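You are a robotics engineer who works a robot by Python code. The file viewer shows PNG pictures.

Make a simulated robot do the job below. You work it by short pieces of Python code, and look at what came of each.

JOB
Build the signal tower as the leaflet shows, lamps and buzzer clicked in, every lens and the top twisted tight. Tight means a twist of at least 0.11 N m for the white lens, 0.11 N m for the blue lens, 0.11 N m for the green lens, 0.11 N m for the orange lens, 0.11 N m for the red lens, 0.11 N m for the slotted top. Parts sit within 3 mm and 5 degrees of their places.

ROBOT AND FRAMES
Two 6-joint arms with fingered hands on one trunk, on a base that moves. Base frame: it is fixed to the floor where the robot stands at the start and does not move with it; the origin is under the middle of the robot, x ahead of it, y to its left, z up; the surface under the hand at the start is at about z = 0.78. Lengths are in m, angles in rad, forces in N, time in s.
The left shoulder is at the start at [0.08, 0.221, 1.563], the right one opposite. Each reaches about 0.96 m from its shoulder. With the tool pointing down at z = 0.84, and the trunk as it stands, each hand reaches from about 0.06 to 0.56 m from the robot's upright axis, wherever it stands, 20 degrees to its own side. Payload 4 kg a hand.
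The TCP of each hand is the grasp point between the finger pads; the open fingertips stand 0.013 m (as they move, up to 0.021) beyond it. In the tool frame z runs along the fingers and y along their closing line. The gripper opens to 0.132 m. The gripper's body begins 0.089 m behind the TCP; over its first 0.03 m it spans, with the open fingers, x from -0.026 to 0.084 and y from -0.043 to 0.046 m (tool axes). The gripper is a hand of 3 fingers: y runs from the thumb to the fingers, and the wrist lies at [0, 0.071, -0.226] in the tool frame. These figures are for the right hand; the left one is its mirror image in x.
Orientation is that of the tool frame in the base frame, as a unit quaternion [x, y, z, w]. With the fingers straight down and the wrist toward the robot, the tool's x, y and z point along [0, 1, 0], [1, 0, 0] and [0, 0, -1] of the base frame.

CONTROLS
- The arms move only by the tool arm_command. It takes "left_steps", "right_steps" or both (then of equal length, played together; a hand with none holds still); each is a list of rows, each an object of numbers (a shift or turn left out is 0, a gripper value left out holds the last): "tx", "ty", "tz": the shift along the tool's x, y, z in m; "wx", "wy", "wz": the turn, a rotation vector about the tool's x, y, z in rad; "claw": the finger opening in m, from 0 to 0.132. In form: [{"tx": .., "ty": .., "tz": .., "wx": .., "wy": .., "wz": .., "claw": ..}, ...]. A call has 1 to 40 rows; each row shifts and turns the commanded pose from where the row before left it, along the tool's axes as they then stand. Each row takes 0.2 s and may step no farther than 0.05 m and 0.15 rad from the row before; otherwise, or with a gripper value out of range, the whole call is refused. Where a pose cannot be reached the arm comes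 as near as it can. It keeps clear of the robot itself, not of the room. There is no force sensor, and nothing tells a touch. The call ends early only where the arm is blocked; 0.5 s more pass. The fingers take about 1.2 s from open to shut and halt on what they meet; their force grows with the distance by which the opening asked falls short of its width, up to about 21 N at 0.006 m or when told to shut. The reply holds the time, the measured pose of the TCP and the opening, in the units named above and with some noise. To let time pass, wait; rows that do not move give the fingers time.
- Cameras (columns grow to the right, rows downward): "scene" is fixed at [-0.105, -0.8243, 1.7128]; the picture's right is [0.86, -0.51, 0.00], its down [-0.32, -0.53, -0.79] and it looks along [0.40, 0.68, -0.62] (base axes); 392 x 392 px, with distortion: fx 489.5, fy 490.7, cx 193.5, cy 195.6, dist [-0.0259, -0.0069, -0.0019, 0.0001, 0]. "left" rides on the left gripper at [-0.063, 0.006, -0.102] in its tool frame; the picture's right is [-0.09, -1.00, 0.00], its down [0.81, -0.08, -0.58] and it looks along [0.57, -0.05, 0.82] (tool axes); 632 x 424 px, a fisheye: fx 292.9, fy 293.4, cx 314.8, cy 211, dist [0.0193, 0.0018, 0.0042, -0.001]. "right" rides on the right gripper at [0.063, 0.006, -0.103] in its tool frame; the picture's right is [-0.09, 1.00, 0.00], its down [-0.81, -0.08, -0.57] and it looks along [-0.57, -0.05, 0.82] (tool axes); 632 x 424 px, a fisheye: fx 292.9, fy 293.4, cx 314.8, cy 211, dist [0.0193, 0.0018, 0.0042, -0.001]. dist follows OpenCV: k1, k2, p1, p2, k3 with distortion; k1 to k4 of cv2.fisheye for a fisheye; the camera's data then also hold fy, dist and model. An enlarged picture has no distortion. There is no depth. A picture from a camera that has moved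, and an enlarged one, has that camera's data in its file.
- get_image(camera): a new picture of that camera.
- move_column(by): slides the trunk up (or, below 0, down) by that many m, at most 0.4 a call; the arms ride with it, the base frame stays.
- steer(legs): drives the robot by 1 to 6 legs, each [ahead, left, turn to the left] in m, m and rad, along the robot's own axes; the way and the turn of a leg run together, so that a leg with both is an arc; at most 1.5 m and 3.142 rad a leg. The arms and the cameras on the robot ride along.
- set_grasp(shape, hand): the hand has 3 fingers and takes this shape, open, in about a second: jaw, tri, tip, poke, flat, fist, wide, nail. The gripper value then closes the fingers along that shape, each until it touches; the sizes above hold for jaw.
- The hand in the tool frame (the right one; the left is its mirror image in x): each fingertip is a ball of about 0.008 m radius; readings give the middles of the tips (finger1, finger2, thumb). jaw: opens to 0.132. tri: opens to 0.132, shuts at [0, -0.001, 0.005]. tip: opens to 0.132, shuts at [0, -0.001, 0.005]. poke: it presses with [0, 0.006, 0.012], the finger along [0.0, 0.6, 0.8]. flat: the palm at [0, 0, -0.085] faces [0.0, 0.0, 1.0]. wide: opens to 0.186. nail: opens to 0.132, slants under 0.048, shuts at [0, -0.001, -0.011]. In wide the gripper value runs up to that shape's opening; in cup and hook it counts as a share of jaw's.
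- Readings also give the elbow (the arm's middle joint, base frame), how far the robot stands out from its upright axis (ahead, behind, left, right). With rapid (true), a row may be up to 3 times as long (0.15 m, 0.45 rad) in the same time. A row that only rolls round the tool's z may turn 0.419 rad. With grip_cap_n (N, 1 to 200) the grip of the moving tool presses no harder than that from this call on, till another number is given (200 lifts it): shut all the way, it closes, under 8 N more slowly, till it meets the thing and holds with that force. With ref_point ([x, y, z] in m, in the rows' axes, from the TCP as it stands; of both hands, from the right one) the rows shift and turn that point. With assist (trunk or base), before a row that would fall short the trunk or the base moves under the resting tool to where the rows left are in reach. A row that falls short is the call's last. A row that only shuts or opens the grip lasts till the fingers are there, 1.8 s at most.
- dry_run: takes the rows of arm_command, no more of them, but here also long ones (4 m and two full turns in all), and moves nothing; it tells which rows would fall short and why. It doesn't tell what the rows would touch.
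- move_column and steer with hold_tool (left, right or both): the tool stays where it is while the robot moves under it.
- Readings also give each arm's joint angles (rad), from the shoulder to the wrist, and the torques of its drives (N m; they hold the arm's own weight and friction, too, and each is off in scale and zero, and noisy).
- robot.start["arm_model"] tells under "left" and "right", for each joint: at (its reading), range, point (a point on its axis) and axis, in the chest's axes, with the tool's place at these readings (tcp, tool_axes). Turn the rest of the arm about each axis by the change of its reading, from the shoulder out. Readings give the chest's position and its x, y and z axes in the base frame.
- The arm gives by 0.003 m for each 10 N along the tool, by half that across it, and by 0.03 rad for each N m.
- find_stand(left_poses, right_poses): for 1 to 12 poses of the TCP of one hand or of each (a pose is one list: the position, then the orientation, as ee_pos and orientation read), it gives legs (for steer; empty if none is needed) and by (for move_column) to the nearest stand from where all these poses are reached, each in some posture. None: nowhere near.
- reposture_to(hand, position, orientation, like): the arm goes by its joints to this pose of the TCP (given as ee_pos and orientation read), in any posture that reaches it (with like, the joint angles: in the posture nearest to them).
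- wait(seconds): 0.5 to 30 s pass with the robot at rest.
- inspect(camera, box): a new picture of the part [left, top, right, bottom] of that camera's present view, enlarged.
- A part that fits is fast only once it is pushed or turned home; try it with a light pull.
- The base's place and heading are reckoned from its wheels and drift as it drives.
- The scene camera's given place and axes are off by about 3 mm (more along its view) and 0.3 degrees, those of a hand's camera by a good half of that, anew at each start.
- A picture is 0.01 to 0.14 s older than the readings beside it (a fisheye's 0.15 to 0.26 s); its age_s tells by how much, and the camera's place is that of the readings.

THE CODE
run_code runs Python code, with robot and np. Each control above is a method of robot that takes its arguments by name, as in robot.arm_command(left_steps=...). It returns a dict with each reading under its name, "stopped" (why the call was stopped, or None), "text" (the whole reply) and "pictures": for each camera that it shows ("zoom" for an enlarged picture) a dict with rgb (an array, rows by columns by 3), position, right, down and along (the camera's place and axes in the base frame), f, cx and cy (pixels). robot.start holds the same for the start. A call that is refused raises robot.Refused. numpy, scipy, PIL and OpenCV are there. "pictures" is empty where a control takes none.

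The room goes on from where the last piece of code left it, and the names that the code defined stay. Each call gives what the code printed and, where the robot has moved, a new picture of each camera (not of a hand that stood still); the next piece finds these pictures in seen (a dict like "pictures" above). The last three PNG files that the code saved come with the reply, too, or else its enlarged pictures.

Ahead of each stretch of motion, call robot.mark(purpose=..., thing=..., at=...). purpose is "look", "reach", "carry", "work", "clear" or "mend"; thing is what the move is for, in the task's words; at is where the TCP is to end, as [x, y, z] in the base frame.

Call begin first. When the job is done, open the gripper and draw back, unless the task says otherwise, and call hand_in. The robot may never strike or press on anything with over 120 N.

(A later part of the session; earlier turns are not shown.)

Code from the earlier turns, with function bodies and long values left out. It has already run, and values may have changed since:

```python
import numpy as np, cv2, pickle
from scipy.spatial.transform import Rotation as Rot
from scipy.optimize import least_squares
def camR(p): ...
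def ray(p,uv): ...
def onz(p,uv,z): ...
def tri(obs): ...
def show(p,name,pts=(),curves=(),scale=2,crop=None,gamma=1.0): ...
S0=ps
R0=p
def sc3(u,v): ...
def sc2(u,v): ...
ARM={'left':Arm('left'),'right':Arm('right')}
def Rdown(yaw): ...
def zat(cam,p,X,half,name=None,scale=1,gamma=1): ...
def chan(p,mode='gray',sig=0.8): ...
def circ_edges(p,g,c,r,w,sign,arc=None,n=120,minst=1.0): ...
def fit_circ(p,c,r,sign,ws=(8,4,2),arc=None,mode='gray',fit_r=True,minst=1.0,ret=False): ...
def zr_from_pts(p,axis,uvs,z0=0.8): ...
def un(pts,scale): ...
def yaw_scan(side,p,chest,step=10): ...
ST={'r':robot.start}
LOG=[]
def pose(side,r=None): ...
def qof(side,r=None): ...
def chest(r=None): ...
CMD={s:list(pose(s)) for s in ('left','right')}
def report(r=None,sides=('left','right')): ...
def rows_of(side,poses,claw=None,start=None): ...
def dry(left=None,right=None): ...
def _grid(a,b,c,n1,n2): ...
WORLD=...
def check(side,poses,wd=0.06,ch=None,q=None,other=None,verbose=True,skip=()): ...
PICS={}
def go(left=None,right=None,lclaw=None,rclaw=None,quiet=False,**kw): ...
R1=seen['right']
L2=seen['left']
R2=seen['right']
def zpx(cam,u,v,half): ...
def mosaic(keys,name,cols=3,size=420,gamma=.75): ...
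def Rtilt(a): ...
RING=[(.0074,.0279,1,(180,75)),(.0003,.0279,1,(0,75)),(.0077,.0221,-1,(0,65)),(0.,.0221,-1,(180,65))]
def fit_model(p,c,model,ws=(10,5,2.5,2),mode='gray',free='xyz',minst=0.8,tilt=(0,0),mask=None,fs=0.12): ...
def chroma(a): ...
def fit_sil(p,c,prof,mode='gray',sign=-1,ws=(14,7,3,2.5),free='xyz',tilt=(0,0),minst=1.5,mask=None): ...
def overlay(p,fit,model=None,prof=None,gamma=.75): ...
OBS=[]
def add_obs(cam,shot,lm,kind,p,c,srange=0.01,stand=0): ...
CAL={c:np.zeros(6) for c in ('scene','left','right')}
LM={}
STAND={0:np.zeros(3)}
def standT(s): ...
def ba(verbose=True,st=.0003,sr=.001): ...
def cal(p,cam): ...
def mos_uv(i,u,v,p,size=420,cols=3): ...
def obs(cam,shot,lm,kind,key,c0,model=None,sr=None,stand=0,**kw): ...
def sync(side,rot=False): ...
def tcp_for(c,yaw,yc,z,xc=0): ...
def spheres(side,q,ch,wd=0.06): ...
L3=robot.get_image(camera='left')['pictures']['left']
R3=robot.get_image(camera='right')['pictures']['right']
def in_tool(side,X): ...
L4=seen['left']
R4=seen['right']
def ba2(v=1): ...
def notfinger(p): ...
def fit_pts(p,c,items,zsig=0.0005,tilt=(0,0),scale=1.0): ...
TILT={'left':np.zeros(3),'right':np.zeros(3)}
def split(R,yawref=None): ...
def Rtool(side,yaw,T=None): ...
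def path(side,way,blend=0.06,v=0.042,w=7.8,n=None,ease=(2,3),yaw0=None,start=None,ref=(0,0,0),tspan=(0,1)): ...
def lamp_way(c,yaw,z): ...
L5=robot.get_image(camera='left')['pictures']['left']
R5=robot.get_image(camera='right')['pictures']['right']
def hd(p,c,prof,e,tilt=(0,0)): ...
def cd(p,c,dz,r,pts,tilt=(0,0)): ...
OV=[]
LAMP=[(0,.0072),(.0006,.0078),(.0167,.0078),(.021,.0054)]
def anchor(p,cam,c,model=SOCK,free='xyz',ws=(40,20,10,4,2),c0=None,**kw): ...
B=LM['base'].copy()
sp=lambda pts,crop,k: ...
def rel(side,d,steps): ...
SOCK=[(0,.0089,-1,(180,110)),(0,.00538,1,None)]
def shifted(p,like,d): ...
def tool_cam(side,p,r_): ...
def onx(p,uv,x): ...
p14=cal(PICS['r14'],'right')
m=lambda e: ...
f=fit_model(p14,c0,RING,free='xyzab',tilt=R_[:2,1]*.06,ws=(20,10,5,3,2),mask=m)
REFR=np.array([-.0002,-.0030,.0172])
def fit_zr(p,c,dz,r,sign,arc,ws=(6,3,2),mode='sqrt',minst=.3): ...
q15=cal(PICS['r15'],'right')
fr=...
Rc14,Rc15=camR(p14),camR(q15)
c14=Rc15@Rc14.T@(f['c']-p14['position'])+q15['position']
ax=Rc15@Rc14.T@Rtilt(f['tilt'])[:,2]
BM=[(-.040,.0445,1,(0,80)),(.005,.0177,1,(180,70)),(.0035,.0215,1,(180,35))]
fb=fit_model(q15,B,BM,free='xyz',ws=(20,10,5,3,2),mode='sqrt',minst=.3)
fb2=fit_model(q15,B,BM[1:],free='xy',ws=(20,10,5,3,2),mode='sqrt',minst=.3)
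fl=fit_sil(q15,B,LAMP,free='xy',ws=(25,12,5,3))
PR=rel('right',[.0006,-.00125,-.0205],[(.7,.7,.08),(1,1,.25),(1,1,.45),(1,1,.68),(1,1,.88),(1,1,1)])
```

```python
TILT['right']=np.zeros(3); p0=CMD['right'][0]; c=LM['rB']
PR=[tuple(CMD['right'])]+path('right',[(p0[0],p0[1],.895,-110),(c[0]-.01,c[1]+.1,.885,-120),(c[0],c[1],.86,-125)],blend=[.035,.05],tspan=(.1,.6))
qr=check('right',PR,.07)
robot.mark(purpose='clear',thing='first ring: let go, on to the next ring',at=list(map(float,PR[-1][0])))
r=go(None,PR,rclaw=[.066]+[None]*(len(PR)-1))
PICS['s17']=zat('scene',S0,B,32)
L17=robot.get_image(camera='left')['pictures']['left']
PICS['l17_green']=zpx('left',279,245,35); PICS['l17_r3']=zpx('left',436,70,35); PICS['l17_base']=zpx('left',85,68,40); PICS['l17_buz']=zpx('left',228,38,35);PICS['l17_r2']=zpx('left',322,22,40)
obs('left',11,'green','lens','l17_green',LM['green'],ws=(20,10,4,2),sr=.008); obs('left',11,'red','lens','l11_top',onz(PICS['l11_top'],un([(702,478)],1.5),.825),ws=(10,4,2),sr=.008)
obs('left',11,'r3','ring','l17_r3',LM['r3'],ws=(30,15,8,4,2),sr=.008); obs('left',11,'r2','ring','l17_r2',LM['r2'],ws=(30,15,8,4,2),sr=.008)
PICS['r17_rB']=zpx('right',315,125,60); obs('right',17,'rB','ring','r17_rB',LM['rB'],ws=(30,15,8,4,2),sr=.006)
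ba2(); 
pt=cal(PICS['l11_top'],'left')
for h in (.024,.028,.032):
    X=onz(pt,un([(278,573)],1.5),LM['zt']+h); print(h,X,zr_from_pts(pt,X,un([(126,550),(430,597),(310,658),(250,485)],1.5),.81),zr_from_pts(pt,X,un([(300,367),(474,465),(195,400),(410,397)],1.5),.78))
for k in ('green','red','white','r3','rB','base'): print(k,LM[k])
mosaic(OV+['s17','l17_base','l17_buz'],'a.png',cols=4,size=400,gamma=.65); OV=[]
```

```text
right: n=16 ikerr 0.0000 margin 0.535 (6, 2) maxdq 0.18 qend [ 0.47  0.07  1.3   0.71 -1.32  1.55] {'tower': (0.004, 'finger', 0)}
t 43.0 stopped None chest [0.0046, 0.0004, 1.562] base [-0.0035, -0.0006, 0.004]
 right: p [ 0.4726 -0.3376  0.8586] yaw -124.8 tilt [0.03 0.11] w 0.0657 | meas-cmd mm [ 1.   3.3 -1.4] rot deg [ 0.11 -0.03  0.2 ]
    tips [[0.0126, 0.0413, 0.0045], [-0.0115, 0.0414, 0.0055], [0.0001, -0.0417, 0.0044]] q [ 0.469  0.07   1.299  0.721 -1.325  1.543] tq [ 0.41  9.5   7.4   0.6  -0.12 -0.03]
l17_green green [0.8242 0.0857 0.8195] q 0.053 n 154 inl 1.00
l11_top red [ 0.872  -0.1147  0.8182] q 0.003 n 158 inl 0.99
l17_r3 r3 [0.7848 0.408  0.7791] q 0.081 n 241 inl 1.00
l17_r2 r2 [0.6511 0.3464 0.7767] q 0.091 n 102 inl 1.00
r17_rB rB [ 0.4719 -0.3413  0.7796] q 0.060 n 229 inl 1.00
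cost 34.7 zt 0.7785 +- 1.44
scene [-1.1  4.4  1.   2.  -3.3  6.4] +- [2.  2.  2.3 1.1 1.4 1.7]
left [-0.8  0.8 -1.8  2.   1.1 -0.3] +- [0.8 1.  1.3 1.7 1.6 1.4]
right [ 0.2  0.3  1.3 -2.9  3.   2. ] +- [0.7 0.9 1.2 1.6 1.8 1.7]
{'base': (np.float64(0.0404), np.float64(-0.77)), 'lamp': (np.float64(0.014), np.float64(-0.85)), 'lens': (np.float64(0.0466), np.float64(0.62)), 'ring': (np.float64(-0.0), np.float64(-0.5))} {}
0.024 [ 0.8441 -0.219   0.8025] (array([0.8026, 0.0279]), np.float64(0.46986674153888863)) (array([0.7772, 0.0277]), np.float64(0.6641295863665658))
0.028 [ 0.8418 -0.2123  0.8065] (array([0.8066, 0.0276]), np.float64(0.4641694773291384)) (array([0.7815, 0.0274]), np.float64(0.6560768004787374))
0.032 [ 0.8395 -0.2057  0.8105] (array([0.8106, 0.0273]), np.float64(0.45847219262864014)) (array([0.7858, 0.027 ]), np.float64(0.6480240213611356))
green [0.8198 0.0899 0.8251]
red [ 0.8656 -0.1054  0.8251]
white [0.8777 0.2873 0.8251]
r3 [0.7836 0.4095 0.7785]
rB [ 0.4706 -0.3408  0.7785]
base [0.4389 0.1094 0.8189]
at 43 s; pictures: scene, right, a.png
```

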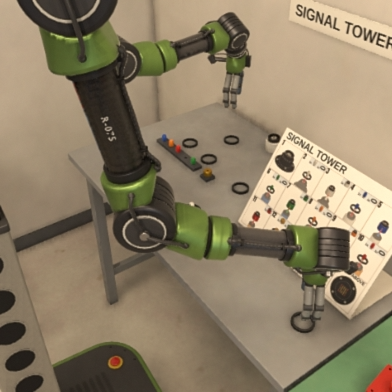

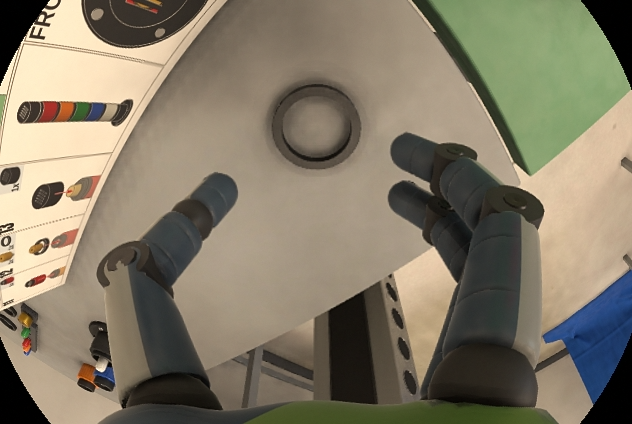

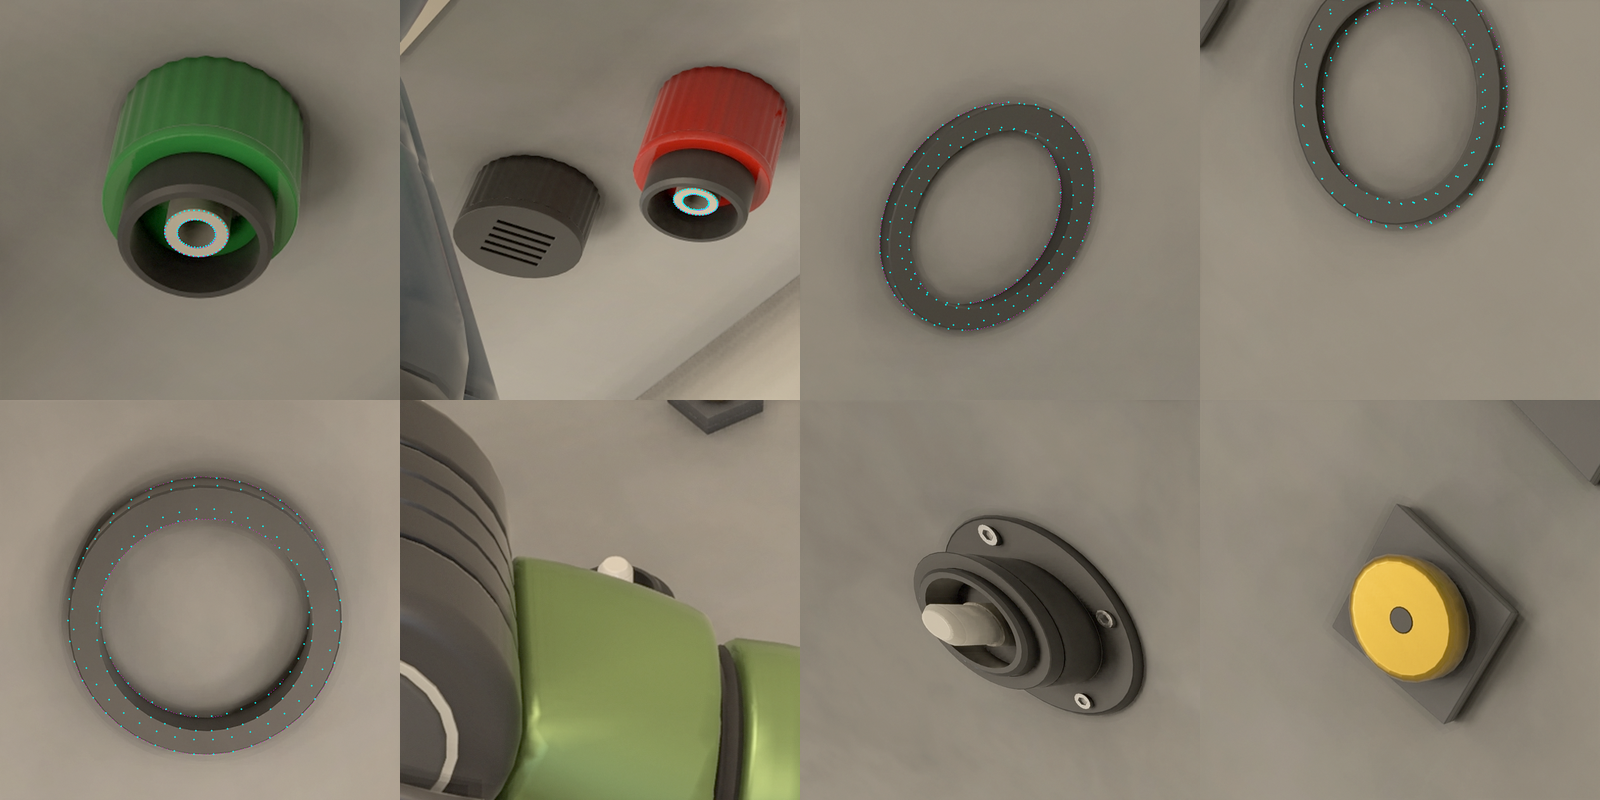

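```python
OBS[:]=[o for o in OBS if not (o['shot']==11 and o['lm']=='r2')]
for o in OBS:
    if o['kind'] in ('base','lens') and o['shot']!=11 and not o.get('sc'): o['pc']=o['pc']*1.015; o['sc']=1
ba2(); TOP=np.array([.8433,-.2165,LM['zt']]); WORLD['cyl']['top']=(TOP[0],TOP[1],LM['zt']+.026,.028)
R17=seen['right']
# column edges from two right-hand views
def plane(p,a,b):
    d=ray(p,[a,b]); n=np.cross(d[0],d[1]); return n/np.linalg.norm(n),np.array(p['position'])
def vline(pls):
    A=np.array([n[:2]/np.linalg.norm(n[:2]) for n,o in pls]); b=np.array([np.dot(a,o[:2]) for a,(n,o) in zip(A,pls)]); return np.linalg.lstsq(A,b,rcond=None)[0],[round(n[2],3) for n,o in pls]
c0,c2,c17=cal(R0,'right'),cal(R2,'right'),cal(R17,'right')
print('front-left edge',vline([plane(c0,sc2(0,245),sc2(190,168)),plane(c17,(315,320),(314,390)),plane(c2,(308,290),(307,395))]))
print('front-right edge',vline([plane(c17,(379,283),(392,395)),plane(c2,(386,253),(412,395)),plane(c0,sc2(0,540),sc2(240,300))]))
cs=cal(S0,'scene'); print('table front edge',onz(cs,sc3(205,460),LM['zt']),onz(cs,sc3(850,1168),LM['zt']),onz(c17,(240,353),LM['zt']),onz(c17,(450,233),LM['zt']),onz(c0,sc2(140,5),LM['zt']),onz(c0,sc2(400,600),LM['zt']))
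c11=cal(L17,'left'); print('table back edge',[onz(c11,uv,LM['zt']) for uv in ((590,45),(480,152),(350,265),(215,355))])
# leaflet corners
print('leaf top-left',tri([(cs,sc3(862,383)),(c0,sc2(1216,543)),(cal(R1,'right'),(631,251))]),tri([(cs,sc3(862,383)),(c0,sc2(1216,543))]))
print('leaf bottom',onz(c0,sc2(607,236),LM['zt']),onz(cs,sc3(716,665),LM['zt']),onz(cs,sc3(1049,957),LM['zt']),'back',onz(c0,sc2(929,204),LM['zt']),onz(c11,(219,222),LM['zt']))
show(R17,'a.png',scale=2); show(L17,'b.png',scale=2)
```

```text
cost 26.6 zt 0.7785 +- 1.41
scene [-2.6  4.1 -0.1  1.7 -2.3  5.3] +- [2.1 1.9 2.3 1.1 1.5 1.7]
left [-0.8  0.4 -1.6  0.5  1.5  0.6] +- [0.8 1.  1.2 1.7 1.6 1.5]
right [ 0.2  0.4  1.  -2.4  3.6  1.9] +- [0.7 0.9 1.2 1.6 1.9 1.7]
{'base': (np.float64(0.0403), np.float64(0.4)), 'lamp': (np.float64(0.0138), np.float64(-0.78)), 'lens': (np.float64(0.0463), np.float64(1.33)), 'ring': (np.float64(-0.0), np.float64(-0.52))} {}
front-left edge (array([-0.095 ,  0.1421]), [np.float64(0.041), np.float64(-0.014), np.float64(0.003)])
front-right edge (array([-0.0416, -0.104 ]), [np.float64(-0.051), np.float64(-0.035), np.float64(-0.003)])
table front edge [0.2511 0.6402 0.7785] [ 0.3264 -0.4483  0.7785] [ 0.3051 -0.0668  0.7785] [ 0.3255 -0.3715  0.7785] [0.2799 0.2326 0.7785] [ 0.3116 -0.2876  0.7785]
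table back edge [array([0.9043, 0.6545, 0.7785]), array([0.9245, 0.3973, 0.7785]), array([0.9541, 0.1191, 0.7785]), array([ 0.9786, -0.3698,  0.7785])]
leaf top-left (array([0.6974, 0.037 , 1.0418]), [np.float64(0.001139493206915847), np.float64(0.0012490123657841114), np.float64(0.002065305054580191)]) (array([0.6972, 0.0364, 1.0431]), [np.float64(0.00025869187183263356), np.float64(0.00025869187183259306)])
leaf bottom [0.5464 0.0263 0.7785] [0.5509 0.0323 0.7785] [ 0.573  -0.389   0.7785] back [0.7383 0.0383 0.7785] [0.74   0.0344 0.7785]
at 43 s; pictures: a.png, b.png
```

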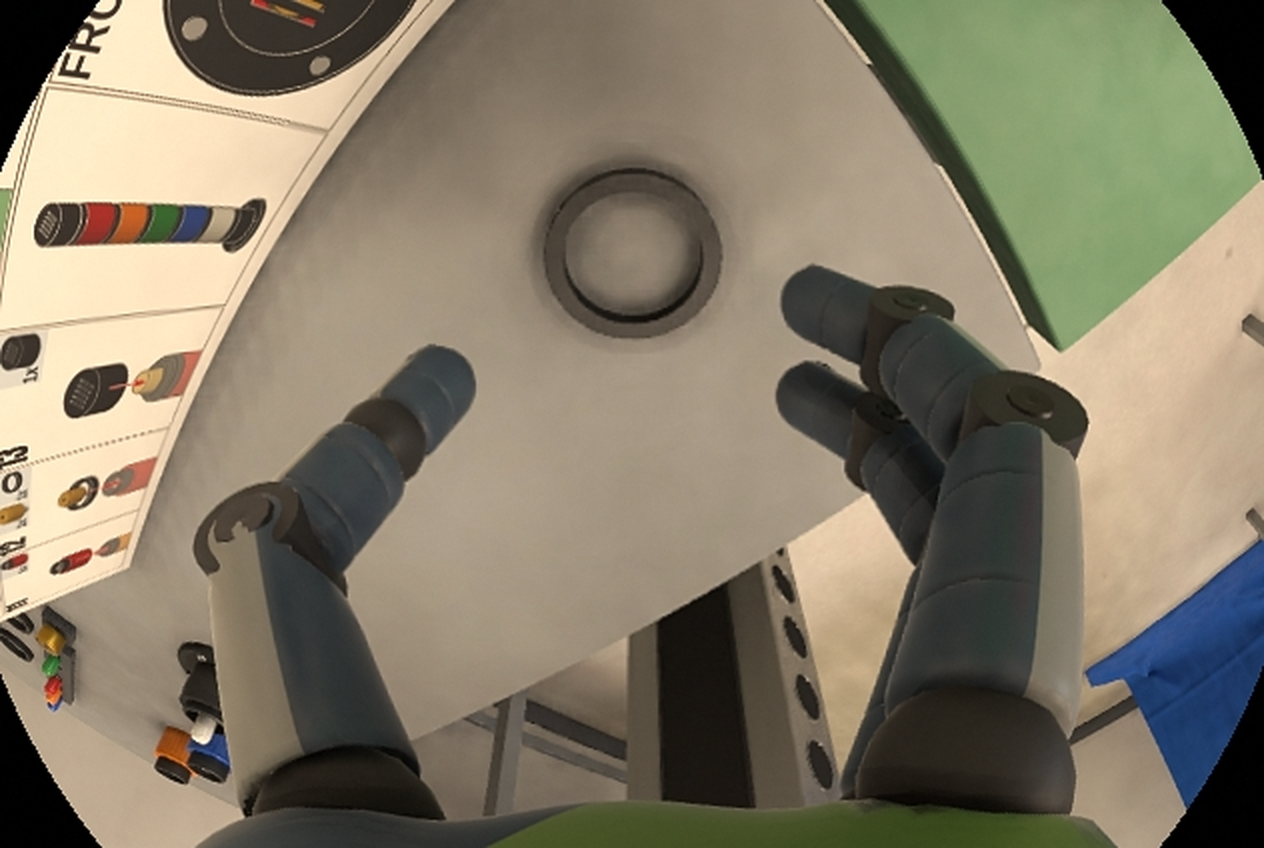

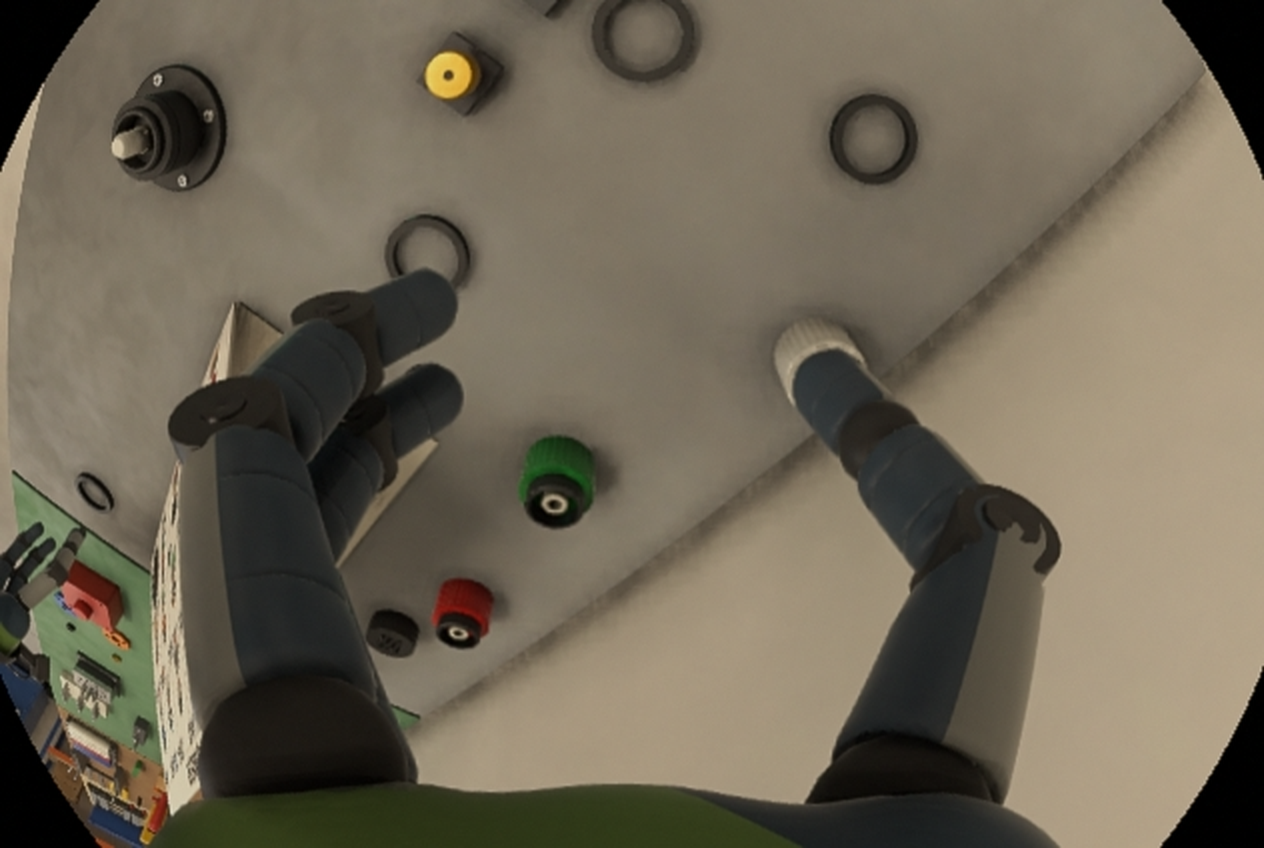

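```python
def probe(side,X,yaws,via=None):
    ps=[]
    y0,_=split(CMD[side][1])
    if via is not None:
        for v in via: ps.append((np.array(v[:3],float),Rdown(v[3])))
    ps+=[(np.array(X,float),Rdown(y)) for y in yaws]
    r=robot.dry_run(**{side+'_steps':rows_of(side,ps)})
    return '\n'.join(l for l in r['text'].split('\n') if 'fingertips' not in l)
for dx,dy in ((.28,.1),(.28,-.1),(.2,.05)):
    for z in (.87,1.08):
        X=[.439-dx,.109-dy,z]
        for side in ('left','right'):
            az,s,o=yaw_scan(side,X,[0,0,1.563]); 
            ys=[az+rel for rel in (-100,-120,-140,-165)]
            print((dx,dy,z),side,round(az),s); print('    ',probe(side,X,ys)[:330])
```

```text
(0.28, 0.1, 0.87) left -68 .#############.........#############.
     every row is in reach
(0.28, 0.1, 0.87) right 70 .#############.........#############.
     every row is in reach
(0.28, 0.1, 1.08) left -68 .#######....................########.
     every row is in reach
(0.28, 0.1, 1.08) right 70 .########...................########.
     every row is in reach
(0.28, -0.1, 0.87) left -6 ################.....###############.
     every row is in reach
(0.28, -0.1, 0.87) right 79 .###################################.
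     every row is in reach
(0.28, -0.1, 1.08) left -6 .....................................
     left hand would fall short: row 1, 2, 3, 4 (row 1: joint 3, 5 at its end (1 is at the shoulder); short by 0.026 m and 0.035 rad; no clear posture reaches the last pose from here; it does with the base 0.0 m ahead and 0.1 to the left; it does with the tool turned by [0.262, 0.035, 0.0] rad about the base axes; with assist the rob
(0.28, -0.1, 1.08) right 79 .########...................########.
     right hand would fall short: row 1, 2, 3 (row 1: the arm would meet the other arm; short by 0.046 m and 0.122 rad; another posture of the arm reaches the last pose; with assist the robot looks for a place from which the rows are in reach)
(0.2, 0.05, 0.87) left -44 .#############.........#############.
     every row is in reach
(0.2, 0.05, 0.87) right 60 .#############.........#############.
     every row is in reach
(0.2, 0.05, 1.08) left -44 .#######....................########.
     every row is in reach
(0.2, 0.05, 1.08) right 60 .########...................########.
     every row is in reach
at 43 s; pictures: scene
```

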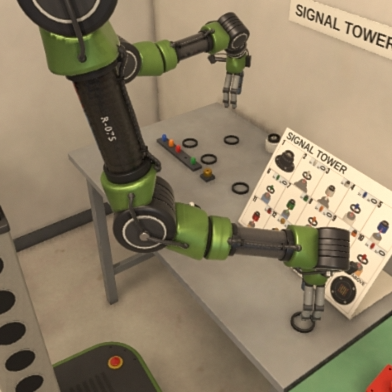

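```python
WORLD['leaf']=np.vstack([_grid((.548,.031,.78),(.575,-.389,.78),(.698,.038,1.043),44,32),_grid((.739,.038,.78),(.766,-.382,.78),(.700,.038,1.043),44,28)])
WORLD['wall']=lambda P:(0.952-0.066*(P[1]-0.12)-P[0])
for side in ('left','right'):
    p,R=CMD[side]
    ps=[(p-np.array([.28,.10,0])*u,R) for u in np.linspace(.1,1,10)]
    a=ARM[side]; q=qof(side); ch=chest()
    for pp,RR in ps: q,e=a.ik(ch[1].T@(pp-ch[0]),ch[1].T@RR,q,clip=False)
    t,_,Ps,_=a.fk(q,True); print(side,q.round(2),a.margin(q).min().round(2),'elbow',Ps[2]+ch[0]+[.28,.1,0])
PSL=[(CMD['left'][0]-np.array([.28,.10,0])*u,CMD['left'][1]) for u in np.linspace(.1,1,10)]
PSR=[(CMD['right'][0]-np.array([.28,.10,0])*u,CMD['right'][1]) for u in np.linspace(.1,1,10)]
dry(PSL,PSR)
```

```text
left [-0.26 -0.21  2.09 -0.56 -1.45 -2.24] 0.47 elbow [0.3207 0.3295 1.1882]
right [ 1.32 -0.22  1.6   0.53 -1.84  0.88] 0.17 elbow [ 0.3507 -0.0804  1.1876]
dry: every row is in reach
left fingertips at the last pose, as now bent (base frame): [[0.378, 0.167, 1.023], [0.393, 0.149, 1.023], [0.455, 0.217, 1.024]]
right fingertips at the last pose, as now bent (base frame): [[0.178, -0.481, 0.854], [0.159, -0.467, 0.854], [0.216, -0.406, 0.855]]
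at 43 s; pictures: scene
```

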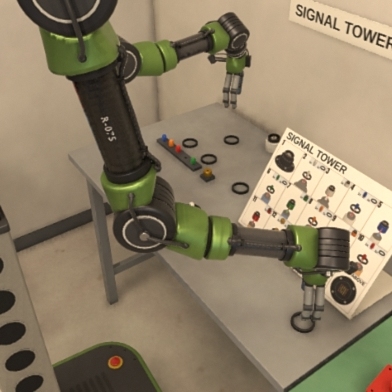

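```python
robot.mark(purpose='reach',thing='white lens (drive up to the table)',at=[.878,.287,.806])
r=robot.steer(legs=[[.28,.10,0]],hold_tool='both'); ST['r']=r; LOG.append(r); report(r); print(r['text'].split('right_elbow')[1])
```

```text
t 49.6 stopped None chest [0.2832, 0.1009, 1.5636] base [0.2823, 0.1037, 0.003]
 left: p [0.7021 0.2858 1.029 ] yaw -140.3 tilt [-0.16  0.2 ] w 0.0732 | meas-cmd mm [ 2.1 -2.2 -1. ] rot deg [ 0.2   0.16 -0.31]
    tips [[-0.0118, 0.0447, 0.005], [0.0119, 0.0455, 0.0049], [0.0, -0.0458, 0.0037]] q [-0.276 -0.213  2.084 -0.569 -1.452 -2.222] tq [ 0.49  6.44  9.66 -0.46  0.17  0.03]
 right: p [ 0.4742 -0.3377  0.8596] yaw -125.2 tilt [-0.04  0.25] w 0.0657 | meas-cmd mm [ 2.6  3.2 -0.4] rot deg [ 0.25  0.04 -0.17]
    tips [[0.0126, 0.0413, 0.0045], [-0.0115, 0.0414, 0.0055], [0.0001, -0.0417, 0.0044]] q [ 1.316 -0.215  1.59   0.532 -1.838  0.883] tq [ 0.86  2.54  7.76  0.45 -0.34 -0.15]
: [0.3518, -0.0794, 1.1891]
trunk travel left (down, up): [-0.816, 0.024]
robot x, y, heading: [0.2823, 0.1037, 0.003]
stands out: [0.485, 0.29, 0.309, 0.556]
chest position: [0.2832, 0.1009, 1.5636]
chest axes: [[1.0, -0.0038, -0.0007], [0.0038, 1.0, 0.0003], [0.0007, -0.0003, 1.0]]
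at 50 s; pictures: scene, left
```

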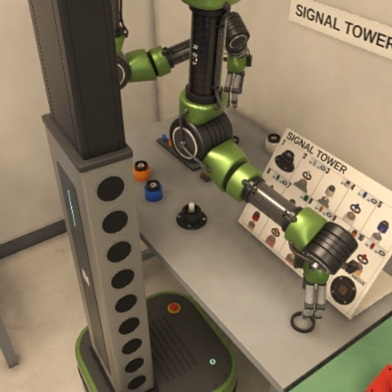

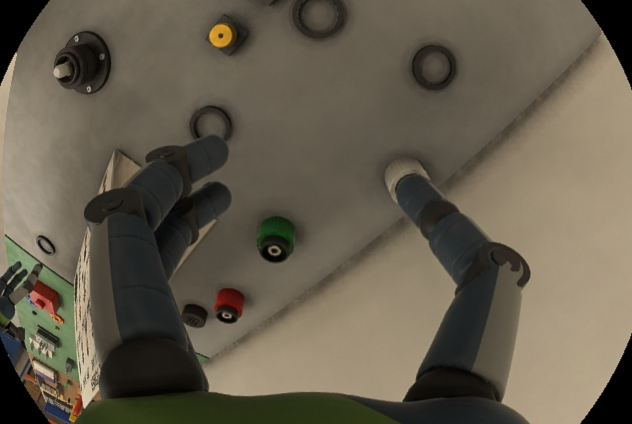

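```python
MOUNT={'left':np.array([-.063,.0057,-.1024]),'right':np.array([.063,.0057,-.1024])}
def pic(cam): return robot.get_image(camera=cam)['pictures'][cam]
def resync(side,gain=.6,p=None):
    p=p or pic(side); e1=pose(side)[0]-CMD[side][0]; e2=np.array(p['position'])-CMD[side][1]@MOUNT[side]-CMD[side][0]
    e=(e1+e2)/2; CMD[side][0]=CMD[side][0]+gain*e; print(side,'err mm',(e1*1000).round(1),(e2*1000).round(1)); return p
L18=resync('left',.7); R18=resync('right',.8)
PICS['l18_green']=zpx('left',276,243,35); PICS['l18_r3']=zpx('left',434,67,35); PICS['l18_red']=zpx('left',213,312,36); PICS['r18_rB']=zpx('right',315,125,60); PICS['l18_r4']=zpx('left',211,124,35)
W3=(40,20,10,4,2)
obs('left',18,'green','lens','l18_green',LM['green'],ws=W3,sr=.008,stand=1); obs('left',18,'red','lens','l18_red',LM['red'],ws=W3,sr=.008,stand=1)
obs('left',18,'r3','ring','l18_r3',LM['r3'],ws=W3,sr=.008,stand=1); obs('right',18,'rB','ring','r18_rB',LM['rB'],ws=W3,sr=.006,stand=1); obs('left',18,'r4','ring','l18_r4',LM['r4'],ws=W3,sr=.008,stand=1)
ba2(); mosaic(OV,'a.png',cols=3,size=400); OV=[]
def O(X,s=1):
    Rs,ts=standT(STAND[s]); return Rs@np.array(X)+ts
print({k:O(LM[k]) for k in ('base','white','green','rB')})
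```

```text
left err mm [ 2.1 -2.2 -1. ] [ 2.9 -3.1 -0.4]
right err mm [ 2.6  3.2 -0.4] [ 1.8  3.1 -0.4]
l18_green green [0.8226 0.085  0.8195] q 0.050 n 156 inl 1.00
l18_red red [ 0.8684 -0.1148  0.8186] q 0.067 n 157 inl 0.99
l18_r3 r3 [0.7836 0.4077 0.7811] q 0.062 n 206 inl 1.00
r18_rB rB [ 0.4707 -0.3392  0.7795] q 0.048 n 226 inl 1.00
l18_r4 r4 [0.6445 0.156  0.7793] q 0.076 n 162 inl 0.98
cost 32.1 zt 0.7786 +- 1.4
scene [-3.4  4.2 -0.1  1.9 -1.7  4.8] +- [2.1 1.9 2.2 1.1 1.5 1.6]
left [-0.6  0.1 -1.5 -0.6  2.   1.8] +- [0.8 0.9 1.2 1.5 1.5 1.4]
right [ 0.5  0.4  0.8 -1.7  3.1  1.6] +- [0.7 0.9 1.2 1.5 1.8 1.7]
{'base': (np.float64(0.0402), np.float64(0.44)), 'lamp': (np.float64(0.0138), np.float64(-0.75)), 'lens': (np.float64(0.0461), np.float64(1.41)), 'ring': (np.float64(-0.0), np.float64(-0.52))} {1: array([-0.0012,  0.0026, -0.0034])}
{'base': array([0.4381, 0.1107, 0.8188]), 'white': array([0.8789, 0.2882, 0.8247]), 'green': array([0.8202, 0.09  , 0.8247]), 'rB': array([ 0.4686, -0.3399,  0.7786])}
at 50 s; pictures: a.png
```

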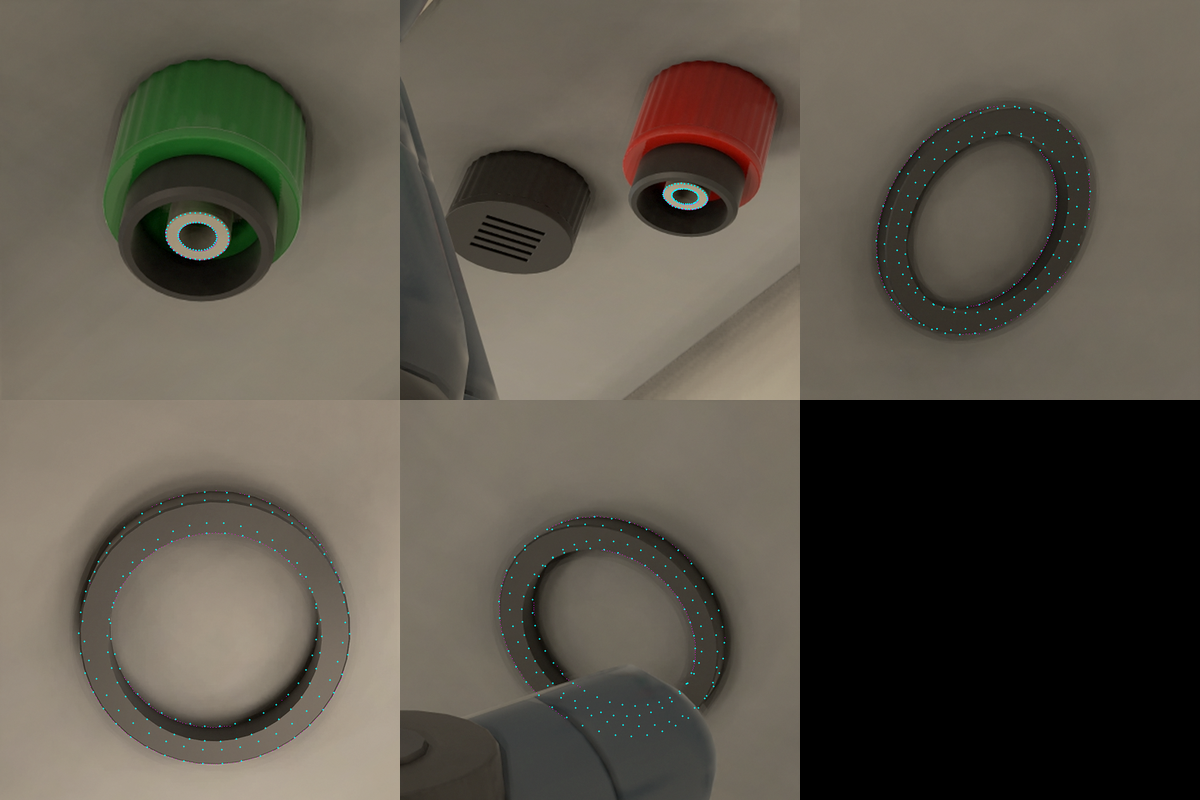

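```python
def spheres(side,q,ch,wd=0.06):
    a=ARM[side]; t,R,Ps,As=a.fk(q,True); cp,C=ch
    t=C@t+cp; R=C@R; Ps=Ps@C.T+cp; S=[]
    for u in np.linspace(.3,1,5): S.append(('upper',Ps[1]+(Ps[2]-Ps[1])*u,0.075))
    for u in np.linspace(0,1,9): S.append(('fore',Ps[3]+(Ps[4]-Ps[3])*u,0.045))
    S.append(('wrist',Ps[4],0.06)); S.append(('wrist2',Ps[5],0.04))
    m=1 if side=='right' else -1
    S.append(('palm',t+R@[0,0,-0.125],0.046)); S.append(('cam',t+R@[m*0.068,0.006,-0.108],0.02))
    yt=wd/2+.008; yk=min(0.033+0.27*wd,.054); yd=0.02+0.4*wd
    for y,z,rr in ((.028,-.095,.012),((.028+yk)/2,-.075,.011),(yk,-.052,.013),(yd,-.021,.012),(yt,.006,.009)):
        for x,sg in ((0.012,1),(-0.012,1),(0,-1)): S.append(('finger',t+R@[x,sg*y,z],rr))
    return S
ZT=LM['zt']; c=O(LM['white']); YW=-132
gw=tcp_for(c,YW,.0004,ZT+.022+.005)
PL=path('left',[gw[:2]+(.93,YW),gw[:2]+(.866,YW)],blend=.06,ease=(2,4))
PL2=path('left',[gw],v=.016,start=PL[-1])
ql=check('left',PL+PL2,.07); print(np.array(ql)[:,2].round(2)); dry(PL+PL2,None)
```

```text
left: n=17 ikerr 0.0000 margin 0.393 (3, 16) maxdq 0.18 qend [-0.17  0.53  0.43 -0.9  -0.77 -1.51] {'wall': (0.011, 'finger', 8), 'white': (0.006, 'finger', 13)}
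[2.05 1.95 1.82 1.67 1.51 1.33 1.16 1.04 0.97 0.95 0.93 0.87 0.78 0.67
 0.56 0.47 0.43]
dry: every row is in reach
left fingertips at the last pose, as now bent (base frame): [[0.841, 0.264, 0.799], [0.859, 0.248, 0.799], [0.911, 0.323, 0.801]]
at 50 s; pictures: scene
```

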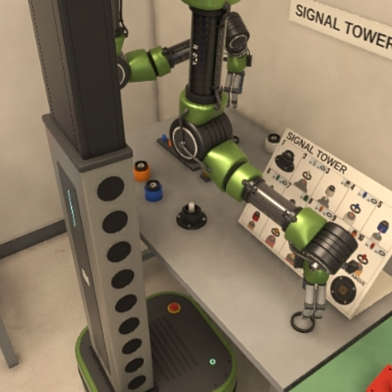

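```python
robot.mark(purpose='reach',thing='white lens',at=list(map(float,gw[:3])))
r=go(PL,None,lclaw=[.07]*len(PL))
Lp=resync('left',.5)
PICS['l19_white']=zat('left',Lp,c-[0,0,.015],60)
f=obs('left',19,'white','lens','l19_white',c,ws=W3,sr=.008,stand=1); ba2(0); print(O(LM['white']),c)
mosaic(OV,'a.png',cols=1,size=800); OV=[]
```

```text
t 52.1 stopped None chest [0.2856, 0.1003, 1.563] base [0.2822, 0.1037, 0.003]
 left: p [0.8805 0.2877 0.8652] yaw -132.1 tilt [0.12 0.32] w 0.0701 | meas-cmd mm [ 1.3 -0.8 -0.8] rot deg [ 0.32 -0.12 -0.09]
    tips [[-0.0113, 0.0432, 0.0046], [0.012, 0.0424, 0.0062], [-0.0003, -0.0436, 0.0036]] q [-0.18   0.328  0.967 -0.71  -1.009 -1.82 ] tq [ 1.12 18.43  8.98 -0.51  0.1   0.04]
left err mm [ 1.3 -0.8 -0.8] [ 0.8 -0.8 -0.6]
l19_white white [0.8798 0.2882 0.8227] q 0.044 n 136 inl 1.00
[0.8787 0.2885 0.8247] [0.8789 0.2882 0.8247]
at 52 s; pictures: scene, left, a.png
```

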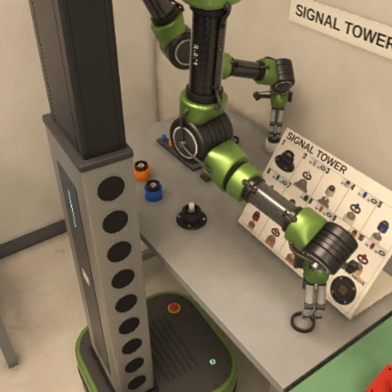

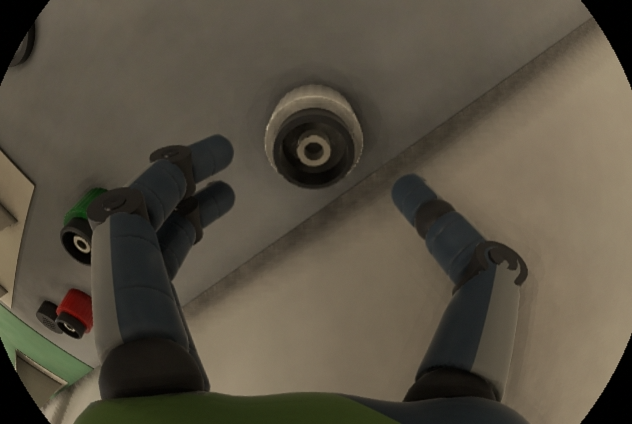

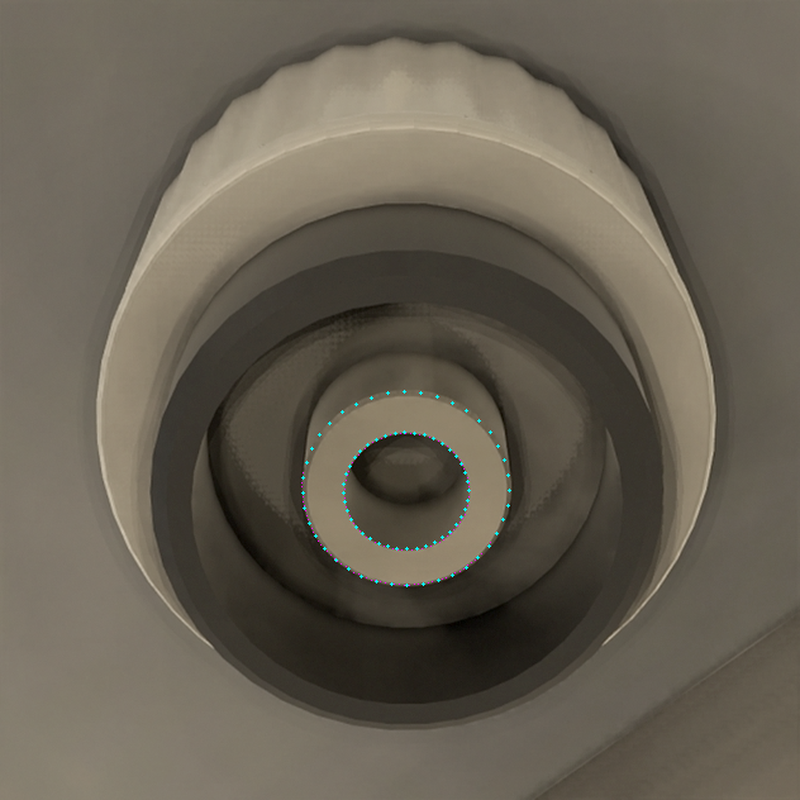

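```python
c=O(LM['white']); gw=tcp_for(c,YW,.0004,ZT+.027)
PL=path('left',[gw],v=.018)
robot.mark(purpose='reach',thing='white lens',at=list(map(float,gw[:3])))
r=go(PL,None,grip_cap_n=12)
Lp=pic('left'); PICS['l20_white']=zpx('left',312,185,85); q20=cal(PICS['l20_white'],'left')
f=fit_model(q20,c,SOCK,free='xy',ws=W3); print('lens vs expected',(f['c']-c)*1000,f['q'],f['inl'])
if np.linalg.norm(f['c']-c)<.003 and f['inl']>.8 and not r['short']:
    r=go([tuple(CMD['left'])],None,lclaw=[0.0])
PICS['l21_white']=zpx('left',312,185,85)
cc=f['c']
print('neck inner',fit_zr(q20,cc,.005,.0179,0,None,ws=(12,5,2)),'neck outer far',fit_zr(q20,cc,.0035,.0215,1,(180,70),ws=(12,5,2)),'shoulder',fit_zr(q20,cc,-.0105,.0278,-1,(90,45),ws=(12,5,2)),'bottom',fit_zr(q20,cc,-.046,.0278,-1,(0,55),ws=(12,5,3)))
mosaic([overlay(q20,f,[(0,.0089),(.005,.0179),(.0035,.0215),(-.0105,.0278),(-.046,.0278)]),'l21_white'],'a.png',cols=2,size=800,gamma=.65)
```

```text
t 53.7 stopped None chest [0.2858, 0.1003, 1.563] base [0.2822, 0.1037, 0.003]
 left: p [0.8795 0.2886 0.8041] yaw -132.1 tilt [0.12 0.32] w 0.0701 | meas-cmd mm [ 0.5 -0.2 -1.5] rot deg [ 0.32 -0.12 -0.09]
    tips [[-0.0113, 0.0432, 0.0046], [0.012, 0.0424, 0.0062], [-0.0003, -0.0436, 0.0036]] q [-0.178  0.489  0.501 -0.885 -0.791 -1.543] tq [ 0.02 21.69  6.88 -0.62 -0.02  0.13]
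lens vs expected [-0.1861 -0.1472  0.    ] 0.08515902916817006 1.0
t 55.2 stopped None chest [0.2859, 0.1004, 1.563] base [0.2822, 0.1037, 0.003]
 left: p [0.8799 0.2886 0.804 ] yaw -132.1 tilt [0.12 0.32] w 0.0488 | meas-cmd mm [ 0.9 -0.2 -1.6] rot deg [ 0.32 -0.12 -0.09]
    tips [[-0.0119, 0.0315, 0.0042], [0.0118, 0.0332, 0.0047], [-0.0002, -0.0338, 0.004]] q [-0.178  0.49   0.496 -0.887 -0.789 -1.539] tq [ 0.59 20.96  7.75 -0.39 -0.01  0.01]
neck inner (array([0.0053, 0.0175]), np.float64(0.039), 112) neck outer far (array([0.0053, 0.0196]), np.float64(0.041), 120) shoulder (array([-0.01  ,  0.0274]), np.float64(0.025), 77) bottom (array([-0.0448,  0.027 ]), np.float64(0.147), 115)
at 55 s; pictures: scene, left, a.png
```

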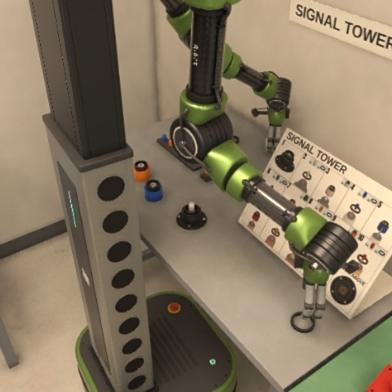

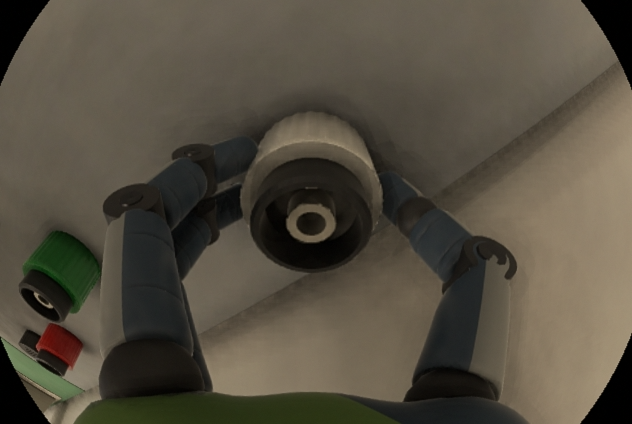

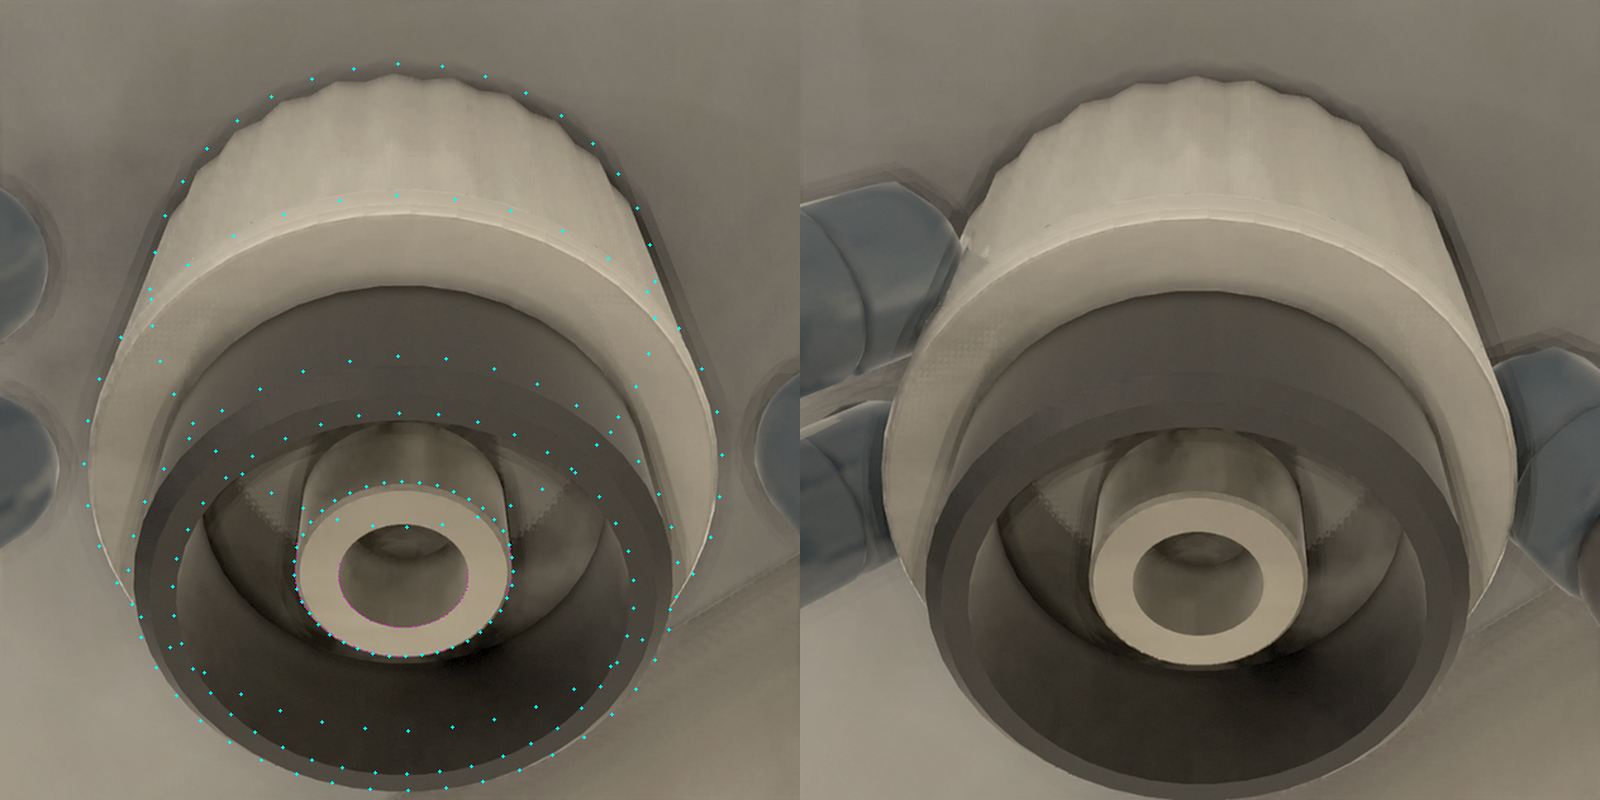

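```python
LENS=[(.005,.0179,0,None),(0,.00537,1,None),(.005,.0200,1,(180,60)),(-.010,.0215,1,(0,60))]
q21=cal(PICS['l21_white'],'left')
f21=fit_model(q21,c,LENS,free='xyzab',ws=(25,12,5,2.5),mode='sqrt',minst=.25); print(f21['c']-c,np.degrees(f21['tilt']),f21['q'],f21['n'],f21['inl'])
f20=fit_model(q20,c,LENS,free='xyzab',ws=(25,12,5,2.5),mode='sqrt',minst=.25); print(f20['c']-c,np.degrees(f20['tilt']),f20['q'],f20['n'],f20['inl'])
def cam_in_tool(side,p,X):
    """point X (seen in calibrated picture p) in the tool frame, free of the pose noise"""
    Rm=RMOUNT[side]; d=CAL[side]; Rc=Rm@Rot.from_rotvec(d[3:]).as_matrix(); o=MOUNT[side]+Rm@d[:3]
    return o+Rc@camR(p).T@(np.array(X)-p['position'])
def _m(r,d,a):
    u,_,vt=np.linalg.svd(np.array([r,d,a]).T); return u@vt
smp=[(pose('right',r_)[1].T@camR(p_)) for p_,r_ in ((R0,robot.start),(R1,LOG[0]),(R2,LOG[1]),(R3,LOG[2]),(R4,LOG[3]),(R5,LOG[4]))]
sml=[(pose('left',r_)[1].T@camR(p_)) for p_,r_ in ((L2,LOG[1]),(L3,LOG[2]),(L4,LOG[3]),(L5,LOG[4]))]
Mx=np.diag([-1,1,1]); Fx=np.diag([-1,1,1])
Rm=Rot.from_matrix(smp+[Mx@x@Fx for x in sml]).mean().as_matrix(); RMOUNT={'right':Rm,'left':Mx@Rm@Fx}; print(Rm.T)
print('lens socket in tool',cam_in_tool('left',q21,f21['c']),cam_in_tool('left',q20,f20['c']))
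B=O(LM['base']); WORLD['tower']=[B[0],B[1],.84]; WORLD['cyl'].pop('white')
REFL=np.array([0,.0004,.027]); p0=CMD['left'][0]+CMD['left'][1]@REFL
PL=path('left',[(p0[0]-.003,p0[1],.835,YW),(.62,.21,.865,-130),(B[0],B[1],.862,-126),(B[0],B[1],.832,-126)],blend=[.035,.08,.015],ref=REFL,ease=(4,4))
ql=check('left',PL,.05); dry(PL,None)
mosaic([overlay(q21,f21,LENS)],'a.png',cols=1,size=700,gamma=.65)
```

```text
[ 0.0009 -0.0013 -0.0002] [-0.2457 -0.4142] 0.02544494052240942 295 1.0
[ 0.0008 -0.001  -0.0013] [0.0527 0.0004] 0.023507593708834568 310 1.0
[[-0.0929  0.9957 -0.0008]
 [-0.8141 -0.0764 -0.5757]
 [-0.5732 -0.0528  0.8177]]
lens socket in tool [ 0.0003  0.0017 -0.0208] [ 0.0003  0.0012 -0.0196]
left: n=18 ikerr 0.0000 margin 0.081 (5, 15) maxdq 0.21 qend [-1.44 -0.26  1.63 -0.48 -1.88 -0.78] {'wall': (0.016, 'finger', 0), 'arm': (0.031, 'wrist', 15), 'tower': (0.005, 'finger', 17)}
dry: every row is in reach
left fingertips at the last pose, as now bent (base frame): [[0.409, 0.094, 0.852], [0.428, 0.079, 0.852], [0.457, 0.14, 0.853]]
at 55 s; pictures: scene, a.png
```

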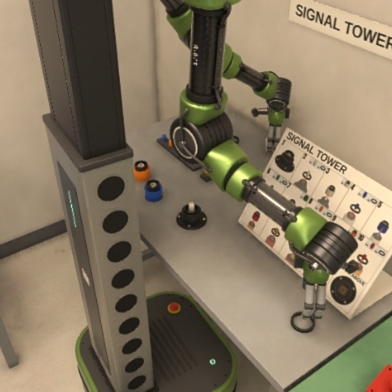

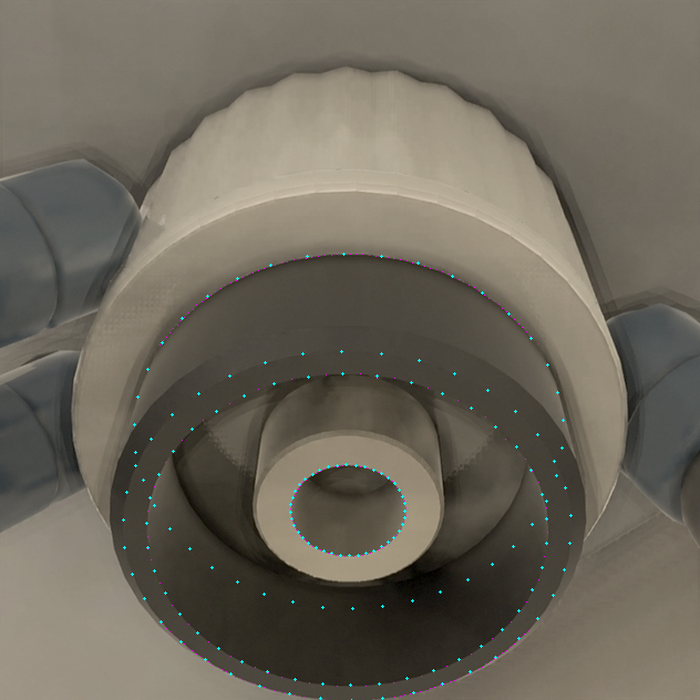

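```python
REFL=np.array([.0003,.0017,.0252]); p0=CMD['left'][0]+CMD['left'][1]@REFL
PL=path('left',[(p0[0]-.003,p0[1],.835,YW),(.62,.21,.863,-130),(B[0],B[1],.860,-127),(B[0],B[1],.832,-127)],blend=[.035,.08,.015],ref=REFL,ease=(4,4))
ql=check('left',PL,.05)
robot.mark(purpose='carry',thing='white lens',at=list(map(float,PL[-1][0])))
r=go(PL,None)
Lp=resync('left',.5)
PICS['l22']=zpx('left',312,150,125); PICS['s22']=zat('scene',S0,B+[0,0,.02],32)
mosaic(['l22','s22'],'a.png',cols=2,size=800,gamma=.65)
```

```text
left: n=17 ikerr 0.0000 margin 0.093 (5, 14) maxdq 0.21 qend [-1.44 -0.26  1.63 -0.49 -1.86 -0.79] {'wall': (0.016, 'finger', 0), 'arm': (0.034, 'wrist', 14), 'tower': (0.003, 'finger', 16)}
t 59.0 stopped None chest [0.2834, 0.1009, 1.5645] base [0.2822, 0.1037, 0.003]
 left: p [0.4378 0.114  0.856 ] yaw -127.3 tilt [-0.11  0.4 ] w 0.0486 | meas-cmd mm [-0.9  1.8 -1.2] rot deg [ 0.4   0.11 -0.34]
    tips [[-0.0119, 0.0315, 0.0042], [0.0118, 0.0332, 0.0047], [-0.0001, -0.0323, 0.0035]] q [-1.449 -0.257  1.611 -0.489 -1.869 -0.791] tq [ 1.35  4.22  8.04 -0.44 -0.3   0.11]
left err mm [-0.9  1.8 -1.2] [-0.1  0.5 -1.3]
at 59 s; pictures: scene, left, a.png
```

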